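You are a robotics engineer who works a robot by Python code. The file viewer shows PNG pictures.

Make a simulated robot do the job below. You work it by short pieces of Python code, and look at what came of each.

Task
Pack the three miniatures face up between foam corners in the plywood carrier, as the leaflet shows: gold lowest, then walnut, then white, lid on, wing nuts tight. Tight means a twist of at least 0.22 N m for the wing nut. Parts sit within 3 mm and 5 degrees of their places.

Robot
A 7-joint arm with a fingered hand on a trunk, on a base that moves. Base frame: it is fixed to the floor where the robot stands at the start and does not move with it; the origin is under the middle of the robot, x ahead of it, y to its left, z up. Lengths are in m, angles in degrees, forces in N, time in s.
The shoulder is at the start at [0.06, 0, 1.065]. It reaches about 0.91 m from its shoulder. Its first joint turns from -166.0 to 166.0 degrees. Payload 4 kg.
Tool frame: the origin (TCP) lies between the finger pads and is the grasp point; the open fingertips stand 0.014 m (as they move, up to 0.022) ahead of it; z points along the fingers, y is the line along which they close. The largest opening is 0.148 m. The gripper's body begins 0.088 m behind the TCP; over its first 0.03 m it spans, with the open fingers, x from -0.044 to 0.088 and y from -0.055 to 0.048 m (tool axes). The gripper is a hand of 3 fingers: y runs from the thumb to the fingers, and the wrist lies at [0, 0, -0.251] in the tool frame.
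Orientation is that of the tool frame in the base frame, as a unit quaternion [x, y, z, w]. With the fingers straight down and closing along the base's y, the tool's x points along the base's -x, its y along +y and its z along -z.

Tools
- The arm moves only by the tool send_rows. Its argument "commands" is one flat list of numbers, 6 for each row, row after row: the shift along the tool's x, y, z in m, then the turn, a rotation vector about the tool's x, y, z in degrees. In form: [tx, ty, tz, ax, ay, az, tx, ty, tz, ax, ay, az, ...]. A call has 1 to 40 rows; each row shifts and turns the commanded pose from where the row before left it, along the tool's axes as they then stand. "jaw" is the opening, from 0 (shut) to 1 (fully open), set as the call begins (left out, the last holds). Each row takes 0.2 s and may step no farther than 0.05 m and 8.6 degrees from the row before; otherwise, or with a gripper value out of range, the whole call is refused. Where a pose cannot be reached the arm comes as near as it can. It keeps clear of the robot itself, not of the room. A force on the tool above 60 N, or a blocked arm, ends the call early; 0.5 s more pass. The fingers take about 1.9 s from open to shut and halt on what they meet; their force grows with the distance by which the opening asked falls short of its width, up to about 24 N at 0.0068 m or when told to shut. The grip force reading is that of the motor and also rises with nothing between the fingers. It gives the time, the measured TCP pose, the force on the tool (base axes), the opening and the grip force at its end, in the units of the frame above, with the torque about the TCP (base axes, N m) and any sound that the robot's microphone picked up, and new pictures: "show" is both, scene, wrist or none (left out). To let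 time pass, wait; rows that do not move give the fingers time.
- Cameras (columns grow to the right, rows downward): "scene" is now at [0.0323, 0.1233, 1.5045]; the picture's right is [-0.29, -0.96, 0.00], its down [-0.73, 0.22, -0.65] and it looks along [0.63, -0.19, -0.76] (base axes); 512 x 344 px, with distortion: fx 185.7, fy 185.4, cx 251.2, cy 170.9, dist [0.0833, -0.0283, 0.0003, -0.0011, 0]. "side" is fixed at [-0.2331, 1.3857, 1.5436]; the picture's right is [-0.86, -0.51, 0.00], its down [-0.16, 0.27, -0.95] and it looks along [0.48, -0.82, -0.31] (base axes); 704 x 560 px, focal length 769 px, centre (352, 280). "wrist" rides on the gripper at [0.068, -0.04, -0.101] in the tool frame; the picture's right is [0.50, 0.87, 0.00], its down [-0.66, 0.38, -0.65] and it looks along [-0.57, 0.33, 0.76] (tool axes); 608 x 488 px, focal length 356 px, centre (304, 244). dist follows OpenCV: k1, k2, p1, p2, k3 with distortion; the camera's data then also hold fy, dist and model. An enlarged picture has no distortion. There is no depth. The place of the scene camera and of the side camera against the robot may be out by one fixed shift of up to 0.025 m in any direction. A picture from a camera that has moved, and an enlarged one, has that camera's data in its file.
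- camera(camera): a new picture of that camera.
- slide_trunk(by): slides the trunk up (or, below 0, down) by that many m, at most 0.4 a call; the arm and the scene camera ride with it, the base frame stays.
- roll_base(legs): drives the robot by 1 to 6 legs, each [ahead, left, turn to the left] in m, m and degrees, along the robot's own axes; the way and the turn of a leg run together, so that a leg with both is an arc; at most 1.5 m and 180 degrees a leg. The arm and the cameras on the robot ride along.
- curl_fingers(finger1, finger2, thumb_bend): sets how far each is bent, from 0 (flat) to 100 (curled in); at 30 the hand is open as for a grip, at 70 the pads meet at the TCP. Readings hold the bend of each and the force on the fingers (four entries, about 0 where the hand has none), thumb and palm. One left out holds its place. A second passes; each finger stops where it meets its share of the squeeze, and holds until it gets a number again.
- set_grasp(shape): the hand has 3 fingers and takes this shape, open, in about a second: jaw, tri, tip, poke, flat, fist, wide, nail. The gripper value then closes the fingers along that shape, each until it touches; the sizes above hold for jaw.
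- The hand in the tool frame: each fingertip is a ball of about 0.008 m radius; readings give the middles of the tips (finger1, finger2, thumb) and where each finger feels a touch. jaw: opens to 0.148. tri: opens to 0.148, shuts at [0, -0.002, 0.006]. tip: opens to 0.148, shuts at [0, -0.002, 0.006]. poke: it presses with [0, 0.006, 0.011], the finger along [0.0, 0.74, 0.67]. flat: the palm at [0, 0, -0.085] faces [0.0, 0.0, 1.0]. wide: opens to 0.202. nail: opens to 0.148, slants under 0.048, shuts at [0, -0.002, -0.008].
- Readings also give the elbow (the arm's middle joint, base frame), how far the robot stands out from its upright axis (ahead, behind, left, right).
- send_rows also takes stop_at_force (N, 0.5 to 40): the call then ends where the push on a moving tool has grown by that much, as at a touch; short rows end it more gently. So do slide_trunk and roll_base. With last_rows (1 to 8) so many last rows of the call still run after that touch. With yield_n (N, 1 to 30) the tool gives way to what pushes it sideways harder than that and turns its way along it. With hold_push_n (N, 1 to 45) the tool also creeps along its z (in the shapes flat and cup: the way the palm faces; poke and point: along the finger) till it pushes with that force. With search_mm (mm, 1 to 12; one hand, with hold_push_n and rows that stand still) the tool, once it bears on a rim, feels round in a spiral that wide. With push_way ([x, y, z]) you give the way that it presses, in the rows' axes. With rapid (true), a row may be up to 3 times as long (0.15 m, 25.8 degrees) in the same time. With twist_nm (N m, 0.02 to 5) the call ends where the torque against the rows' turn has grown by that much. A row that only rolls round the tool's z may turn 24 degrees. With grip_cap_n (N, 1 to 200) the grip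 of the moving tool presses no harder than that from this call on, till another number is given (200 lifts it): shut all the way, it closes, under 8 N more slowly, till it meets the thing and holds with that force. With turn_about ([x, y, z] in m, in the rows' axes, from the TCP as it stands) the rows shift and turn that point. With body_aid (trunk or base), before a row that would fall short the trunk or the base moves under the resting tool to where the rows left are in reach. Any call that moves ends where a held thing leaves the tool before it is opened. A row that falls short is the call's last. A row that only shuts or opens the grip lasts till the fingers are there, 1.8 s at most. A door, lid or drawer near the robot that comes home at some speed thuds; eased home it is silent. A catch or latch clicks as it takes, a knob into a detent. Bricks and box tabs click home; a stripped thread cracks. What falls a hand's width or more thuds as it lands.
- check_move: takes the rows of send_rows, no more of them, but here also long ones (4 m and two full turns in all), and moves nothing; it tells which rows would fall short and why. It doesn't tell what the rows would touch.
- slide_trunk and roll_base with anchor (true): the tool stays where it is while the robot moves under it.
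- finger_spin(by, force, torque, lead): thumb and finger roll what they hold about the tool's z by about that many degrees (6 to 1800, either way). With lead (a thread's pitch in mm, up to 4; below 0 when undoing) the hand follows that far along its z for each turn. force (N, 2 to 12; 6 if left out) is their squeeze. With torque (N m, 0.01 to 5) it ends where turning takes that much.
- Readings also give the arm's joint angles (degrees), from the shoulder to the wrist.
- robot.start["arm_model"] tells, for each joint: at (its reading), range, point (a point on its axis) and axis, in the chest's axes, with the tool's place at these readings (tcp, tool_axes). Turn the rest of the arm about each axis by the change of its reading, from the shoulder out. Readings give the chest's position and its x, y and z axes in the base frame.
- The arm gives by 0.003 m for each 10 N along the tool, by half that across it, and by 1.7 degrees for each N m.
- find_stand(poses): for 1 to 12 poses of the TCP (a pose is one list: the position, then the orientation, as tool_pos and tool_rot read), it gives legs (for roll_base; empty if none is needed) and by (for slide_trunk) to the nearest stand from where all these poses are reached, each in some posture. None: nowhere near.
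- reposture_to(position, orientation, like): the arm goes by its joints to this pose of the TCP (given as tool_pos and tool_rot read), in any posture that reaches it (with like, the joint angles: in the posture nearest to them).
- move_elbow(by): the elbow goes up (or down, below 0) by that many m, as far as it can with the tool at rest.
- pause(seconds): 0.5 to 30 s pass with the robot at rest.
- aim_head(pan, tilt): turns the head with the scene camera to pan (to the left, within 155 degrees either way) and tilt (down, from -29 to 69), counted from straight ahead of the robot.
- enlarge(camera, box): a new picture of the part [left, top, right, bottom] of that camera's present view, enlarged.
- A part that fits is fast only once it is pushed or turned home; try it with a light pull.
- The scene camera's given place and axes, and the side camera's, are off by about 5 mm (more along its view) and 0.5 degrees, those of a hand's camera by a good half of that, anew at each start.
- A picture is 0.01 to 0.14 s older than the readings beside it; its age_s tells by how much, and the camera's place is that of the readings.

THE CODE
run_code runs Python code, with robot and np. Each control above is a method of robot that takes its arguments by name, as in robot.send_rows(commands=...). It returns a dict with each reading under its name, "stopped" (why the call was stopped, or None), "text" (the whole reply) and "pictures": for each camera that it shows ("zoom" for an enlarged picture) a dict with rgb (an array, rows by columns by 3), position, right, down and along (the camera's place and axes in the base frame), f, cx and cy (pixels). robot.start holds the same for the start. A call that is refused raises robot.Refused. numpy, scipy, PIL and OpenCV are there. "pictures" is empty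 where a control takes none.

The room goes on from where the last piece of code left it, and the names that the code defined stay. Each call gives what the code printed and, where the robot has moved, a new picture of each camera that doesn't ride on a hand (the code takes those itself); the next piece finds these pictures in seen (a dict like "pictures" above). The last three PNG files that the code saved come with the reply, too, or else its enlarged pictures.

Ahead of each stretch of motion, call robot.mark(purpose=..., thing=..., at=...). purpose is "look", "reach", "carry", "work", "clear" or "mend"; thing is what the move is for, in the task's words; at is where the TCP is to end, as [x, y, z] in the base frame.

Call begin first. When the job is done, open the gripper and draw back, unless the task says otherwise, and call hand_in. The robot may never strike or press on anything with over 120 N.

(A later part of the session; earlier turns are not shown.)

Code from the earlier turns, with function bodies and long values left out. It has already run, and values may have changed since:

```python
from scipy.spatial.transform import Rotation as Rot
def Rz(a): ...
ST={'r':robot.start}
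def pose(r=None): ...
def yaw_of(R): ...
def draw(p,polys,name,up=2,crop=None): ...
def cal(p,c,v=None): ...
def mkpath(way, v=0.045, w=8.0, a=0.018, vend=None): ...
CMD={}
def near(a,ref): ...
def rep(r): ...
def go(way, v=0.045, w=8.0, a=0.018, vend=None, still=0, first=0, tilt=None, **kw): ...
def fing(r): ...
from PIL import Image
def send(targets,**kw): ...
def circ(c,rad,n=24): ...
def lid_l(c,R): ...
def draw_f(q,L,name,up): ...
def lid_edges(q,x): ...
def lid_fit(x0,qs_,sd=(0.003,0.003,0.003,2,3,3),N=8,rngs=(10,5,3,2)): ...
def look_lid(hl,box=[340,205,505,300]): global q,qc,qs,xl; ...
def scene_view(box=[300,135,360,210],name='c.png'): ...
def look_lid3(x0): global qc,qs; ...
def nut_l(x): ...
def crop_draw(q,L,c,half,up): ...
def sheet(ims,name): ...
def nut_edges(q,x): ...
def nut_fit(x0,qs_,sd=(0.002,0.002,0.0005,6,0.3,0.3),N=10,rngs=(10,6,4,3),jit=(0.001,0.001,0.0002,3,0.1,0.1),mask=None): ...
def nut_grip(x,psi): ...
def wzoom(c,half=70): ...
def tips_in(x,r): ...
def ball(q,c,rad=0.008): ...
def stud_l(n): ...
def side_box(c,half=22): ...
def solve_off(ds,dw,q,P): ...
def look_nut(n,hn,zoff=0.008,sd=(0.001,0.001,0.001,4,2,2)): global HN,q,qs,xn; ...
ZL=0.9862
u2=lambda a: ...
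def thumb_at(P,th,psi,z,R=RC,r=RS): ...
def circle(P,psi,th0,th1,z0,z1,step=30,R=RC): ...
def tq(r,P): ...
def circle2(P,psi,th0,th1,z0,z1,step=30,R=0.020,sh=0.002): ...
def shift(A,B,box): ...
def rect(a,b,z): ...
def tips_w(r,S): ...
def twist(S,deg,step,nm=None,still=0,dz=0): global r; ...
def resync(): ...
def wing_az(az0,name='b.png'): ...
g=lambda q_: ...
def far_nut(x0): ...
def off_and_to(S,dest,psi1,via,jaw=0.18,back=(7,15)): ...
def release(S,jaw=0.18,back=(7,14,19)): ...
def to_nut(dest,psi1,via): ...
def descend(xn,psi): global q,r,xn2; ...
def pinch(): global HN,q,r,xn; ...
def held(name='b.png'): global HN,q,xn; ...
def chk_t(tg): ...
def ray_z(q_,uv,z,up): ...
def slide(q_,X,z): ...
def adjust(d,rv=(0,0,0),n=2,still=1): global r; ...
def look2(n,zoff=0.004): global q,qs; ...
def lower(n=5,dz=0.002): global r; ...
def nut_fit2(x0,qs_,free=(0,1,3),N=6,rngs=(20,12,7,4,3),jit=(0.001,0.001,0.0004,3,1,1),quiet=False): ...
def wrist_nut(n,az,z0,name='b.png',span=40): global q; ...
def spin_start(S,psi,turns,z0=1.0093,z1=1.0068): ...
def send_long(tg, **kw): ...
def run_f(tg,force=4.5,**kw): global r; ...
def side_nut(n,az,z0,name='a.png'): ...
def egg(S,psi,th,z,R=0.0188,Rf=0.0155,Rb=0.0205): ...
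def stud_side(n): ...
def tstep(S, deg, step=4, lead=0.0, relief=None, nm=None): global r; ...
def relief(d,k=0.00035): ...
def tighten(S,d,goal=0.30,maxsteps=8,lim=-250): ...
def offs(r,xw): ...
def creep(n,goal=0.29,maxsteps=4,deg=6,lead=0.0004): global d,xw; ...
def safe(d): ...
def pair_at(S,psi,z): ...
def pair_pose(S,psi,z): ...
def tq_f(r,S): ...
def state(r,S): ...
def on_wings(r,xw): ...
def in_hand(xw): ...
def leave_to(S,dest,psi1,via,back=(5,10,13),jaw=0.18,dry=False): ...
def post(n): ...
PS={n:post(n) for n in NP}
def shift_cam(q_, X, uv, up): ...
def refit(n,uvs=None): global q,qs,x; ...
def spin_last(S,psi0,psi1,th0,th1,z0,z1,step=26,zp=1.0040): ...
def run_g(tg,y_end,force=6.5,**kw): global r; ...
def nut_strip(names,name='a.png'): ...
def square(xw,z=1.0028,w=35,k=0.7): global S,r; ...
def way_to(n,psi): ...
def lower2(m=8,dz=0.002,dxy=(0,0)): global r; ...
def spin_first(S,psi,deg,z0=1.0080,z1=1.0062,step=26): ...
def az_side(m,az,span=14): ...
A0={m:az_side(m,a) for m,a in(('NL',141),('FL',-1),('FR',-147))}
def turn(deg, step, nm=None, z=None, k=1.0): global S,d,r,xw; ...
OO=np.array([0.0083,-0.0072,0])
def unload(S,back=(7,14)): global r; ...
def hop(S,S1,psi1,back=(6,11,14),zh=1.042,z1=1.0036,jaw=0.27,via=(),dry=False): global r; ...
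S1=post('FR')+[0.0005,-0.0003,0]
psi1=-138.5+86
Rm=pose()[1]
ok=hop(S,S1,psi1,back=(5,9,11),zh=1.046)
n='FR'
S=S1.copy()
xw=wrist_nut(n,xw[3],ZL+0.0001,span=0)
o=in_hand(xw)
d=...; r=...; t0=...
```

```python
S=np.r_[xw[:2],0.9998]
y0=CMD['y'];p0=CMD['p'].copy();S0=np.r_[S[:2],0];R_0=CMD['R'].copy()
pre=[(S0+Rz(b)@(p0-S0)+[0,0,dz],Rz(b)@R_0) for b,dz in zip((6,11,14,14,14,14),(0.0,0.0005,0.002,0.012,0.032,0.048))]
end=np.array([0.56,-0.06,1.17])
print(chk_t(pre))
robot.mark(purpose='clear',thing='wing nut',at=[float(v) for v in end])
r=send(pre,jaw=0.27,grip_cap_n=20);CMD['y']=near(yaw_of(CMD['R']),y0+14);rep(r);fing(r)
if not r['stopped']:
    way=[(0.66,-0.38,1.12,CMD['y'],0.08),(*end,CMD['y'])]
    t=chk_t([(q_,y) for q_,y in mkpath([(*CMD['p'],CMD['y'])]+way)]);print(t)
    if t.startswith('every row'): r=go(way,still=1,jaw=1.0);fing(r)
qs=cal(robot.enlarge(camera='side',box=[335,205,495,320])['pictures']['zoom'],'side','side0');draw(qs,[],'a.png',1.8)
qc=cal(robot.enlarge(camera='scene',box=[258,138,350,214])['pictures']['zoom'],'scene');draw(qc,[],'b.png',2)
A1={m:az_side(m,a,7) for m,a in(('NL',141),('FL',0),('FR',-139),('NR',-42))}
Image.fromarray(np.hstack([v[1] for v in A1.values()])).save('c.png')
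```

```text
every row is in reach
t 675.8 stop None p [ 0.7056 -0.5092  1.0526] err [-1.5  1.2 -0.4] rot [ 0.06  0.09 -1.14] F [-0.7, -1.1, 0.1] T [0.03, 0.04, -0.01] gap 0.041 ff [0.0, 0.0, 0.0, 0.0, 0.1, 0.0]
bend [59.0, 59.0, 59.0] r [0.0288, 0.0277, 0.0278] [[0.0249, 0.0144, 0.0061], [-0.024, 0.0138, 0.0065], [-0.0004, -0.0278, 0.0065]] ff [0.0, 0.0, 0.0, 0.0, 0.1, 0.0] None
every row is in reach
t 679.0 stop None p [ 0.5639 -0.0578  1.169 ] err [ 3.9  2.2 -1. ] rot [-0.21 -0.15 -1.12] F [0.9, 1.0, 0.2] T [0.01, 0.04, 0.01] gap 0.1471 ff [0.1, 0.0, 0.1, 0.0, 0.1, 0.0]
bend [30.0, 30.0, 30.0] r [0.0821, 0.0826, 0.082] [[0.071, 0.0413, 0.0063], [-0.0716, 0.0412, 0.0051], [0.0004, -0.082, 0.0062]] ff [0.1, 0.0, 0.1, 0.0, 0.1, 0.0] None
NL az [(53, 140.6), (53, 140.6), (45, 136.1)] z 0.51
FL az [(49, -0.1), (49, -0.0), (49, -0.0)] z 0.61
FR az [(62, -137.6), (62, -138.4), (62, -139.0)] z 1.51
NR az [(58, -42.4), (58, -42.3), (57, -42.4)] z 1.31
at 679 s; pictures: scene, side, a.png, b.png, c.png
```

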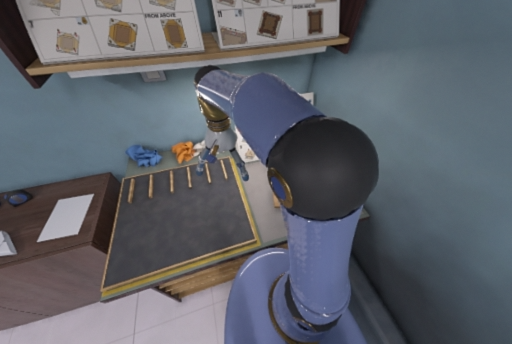

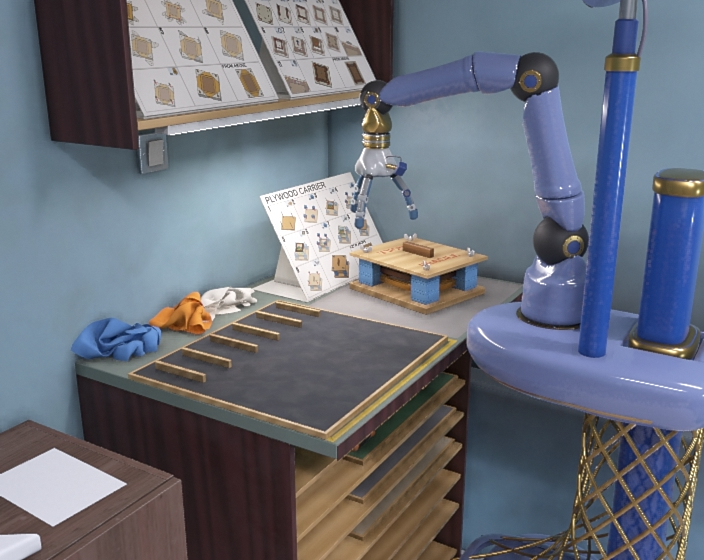

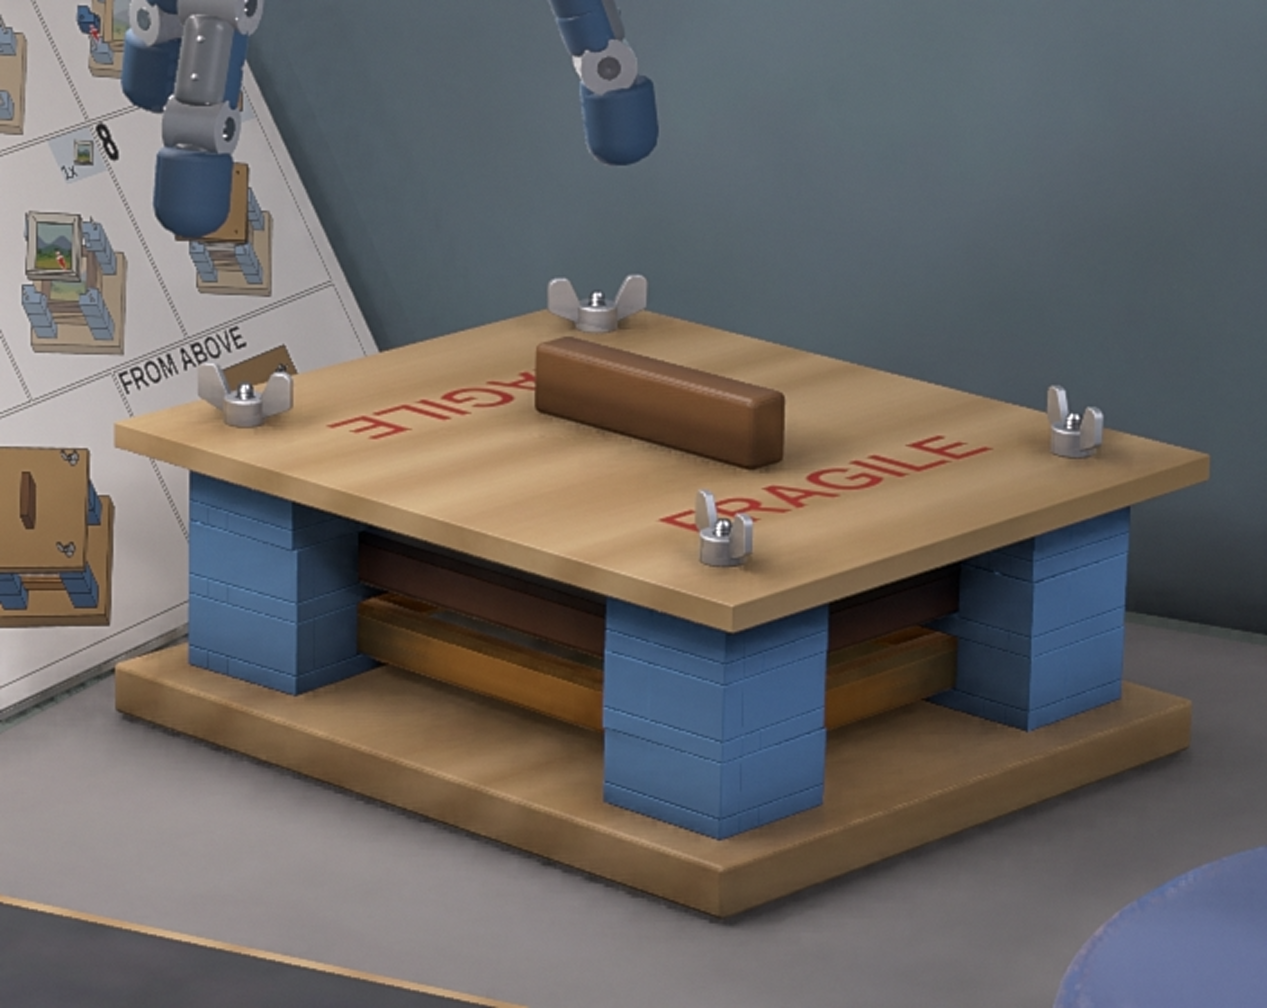

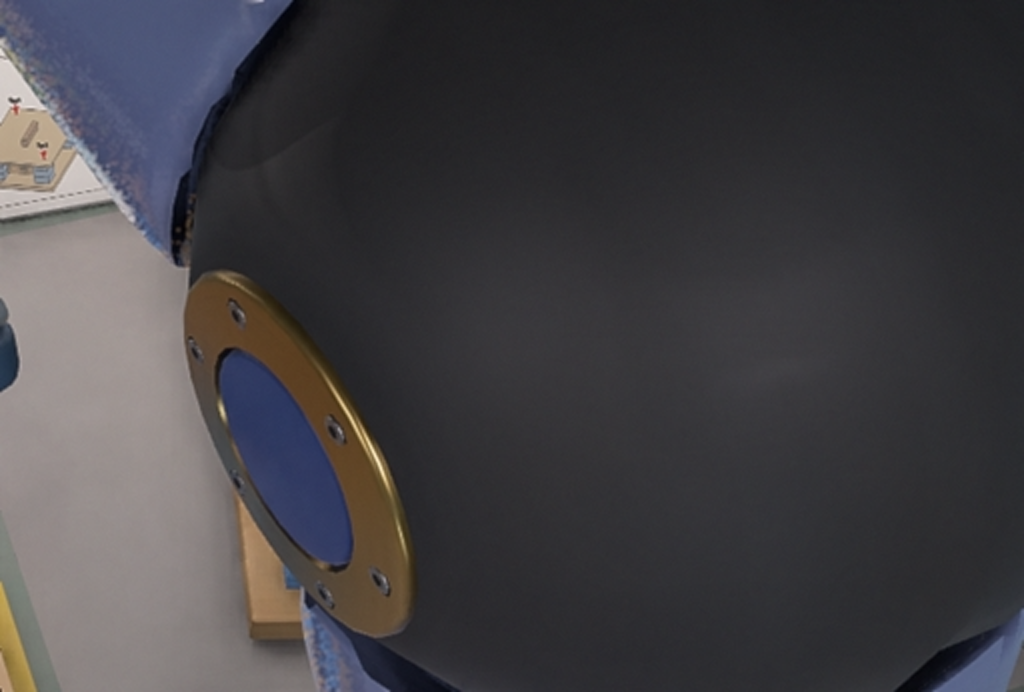

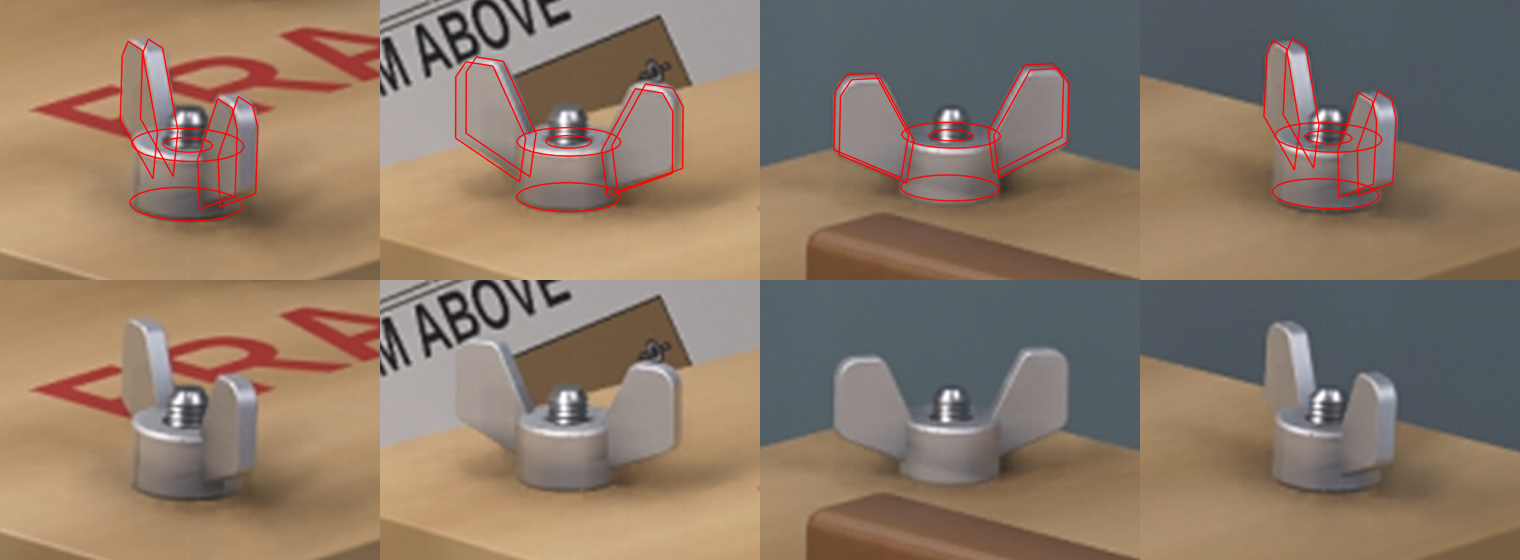

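Request:
hand_in()

```text
Handed in.
```

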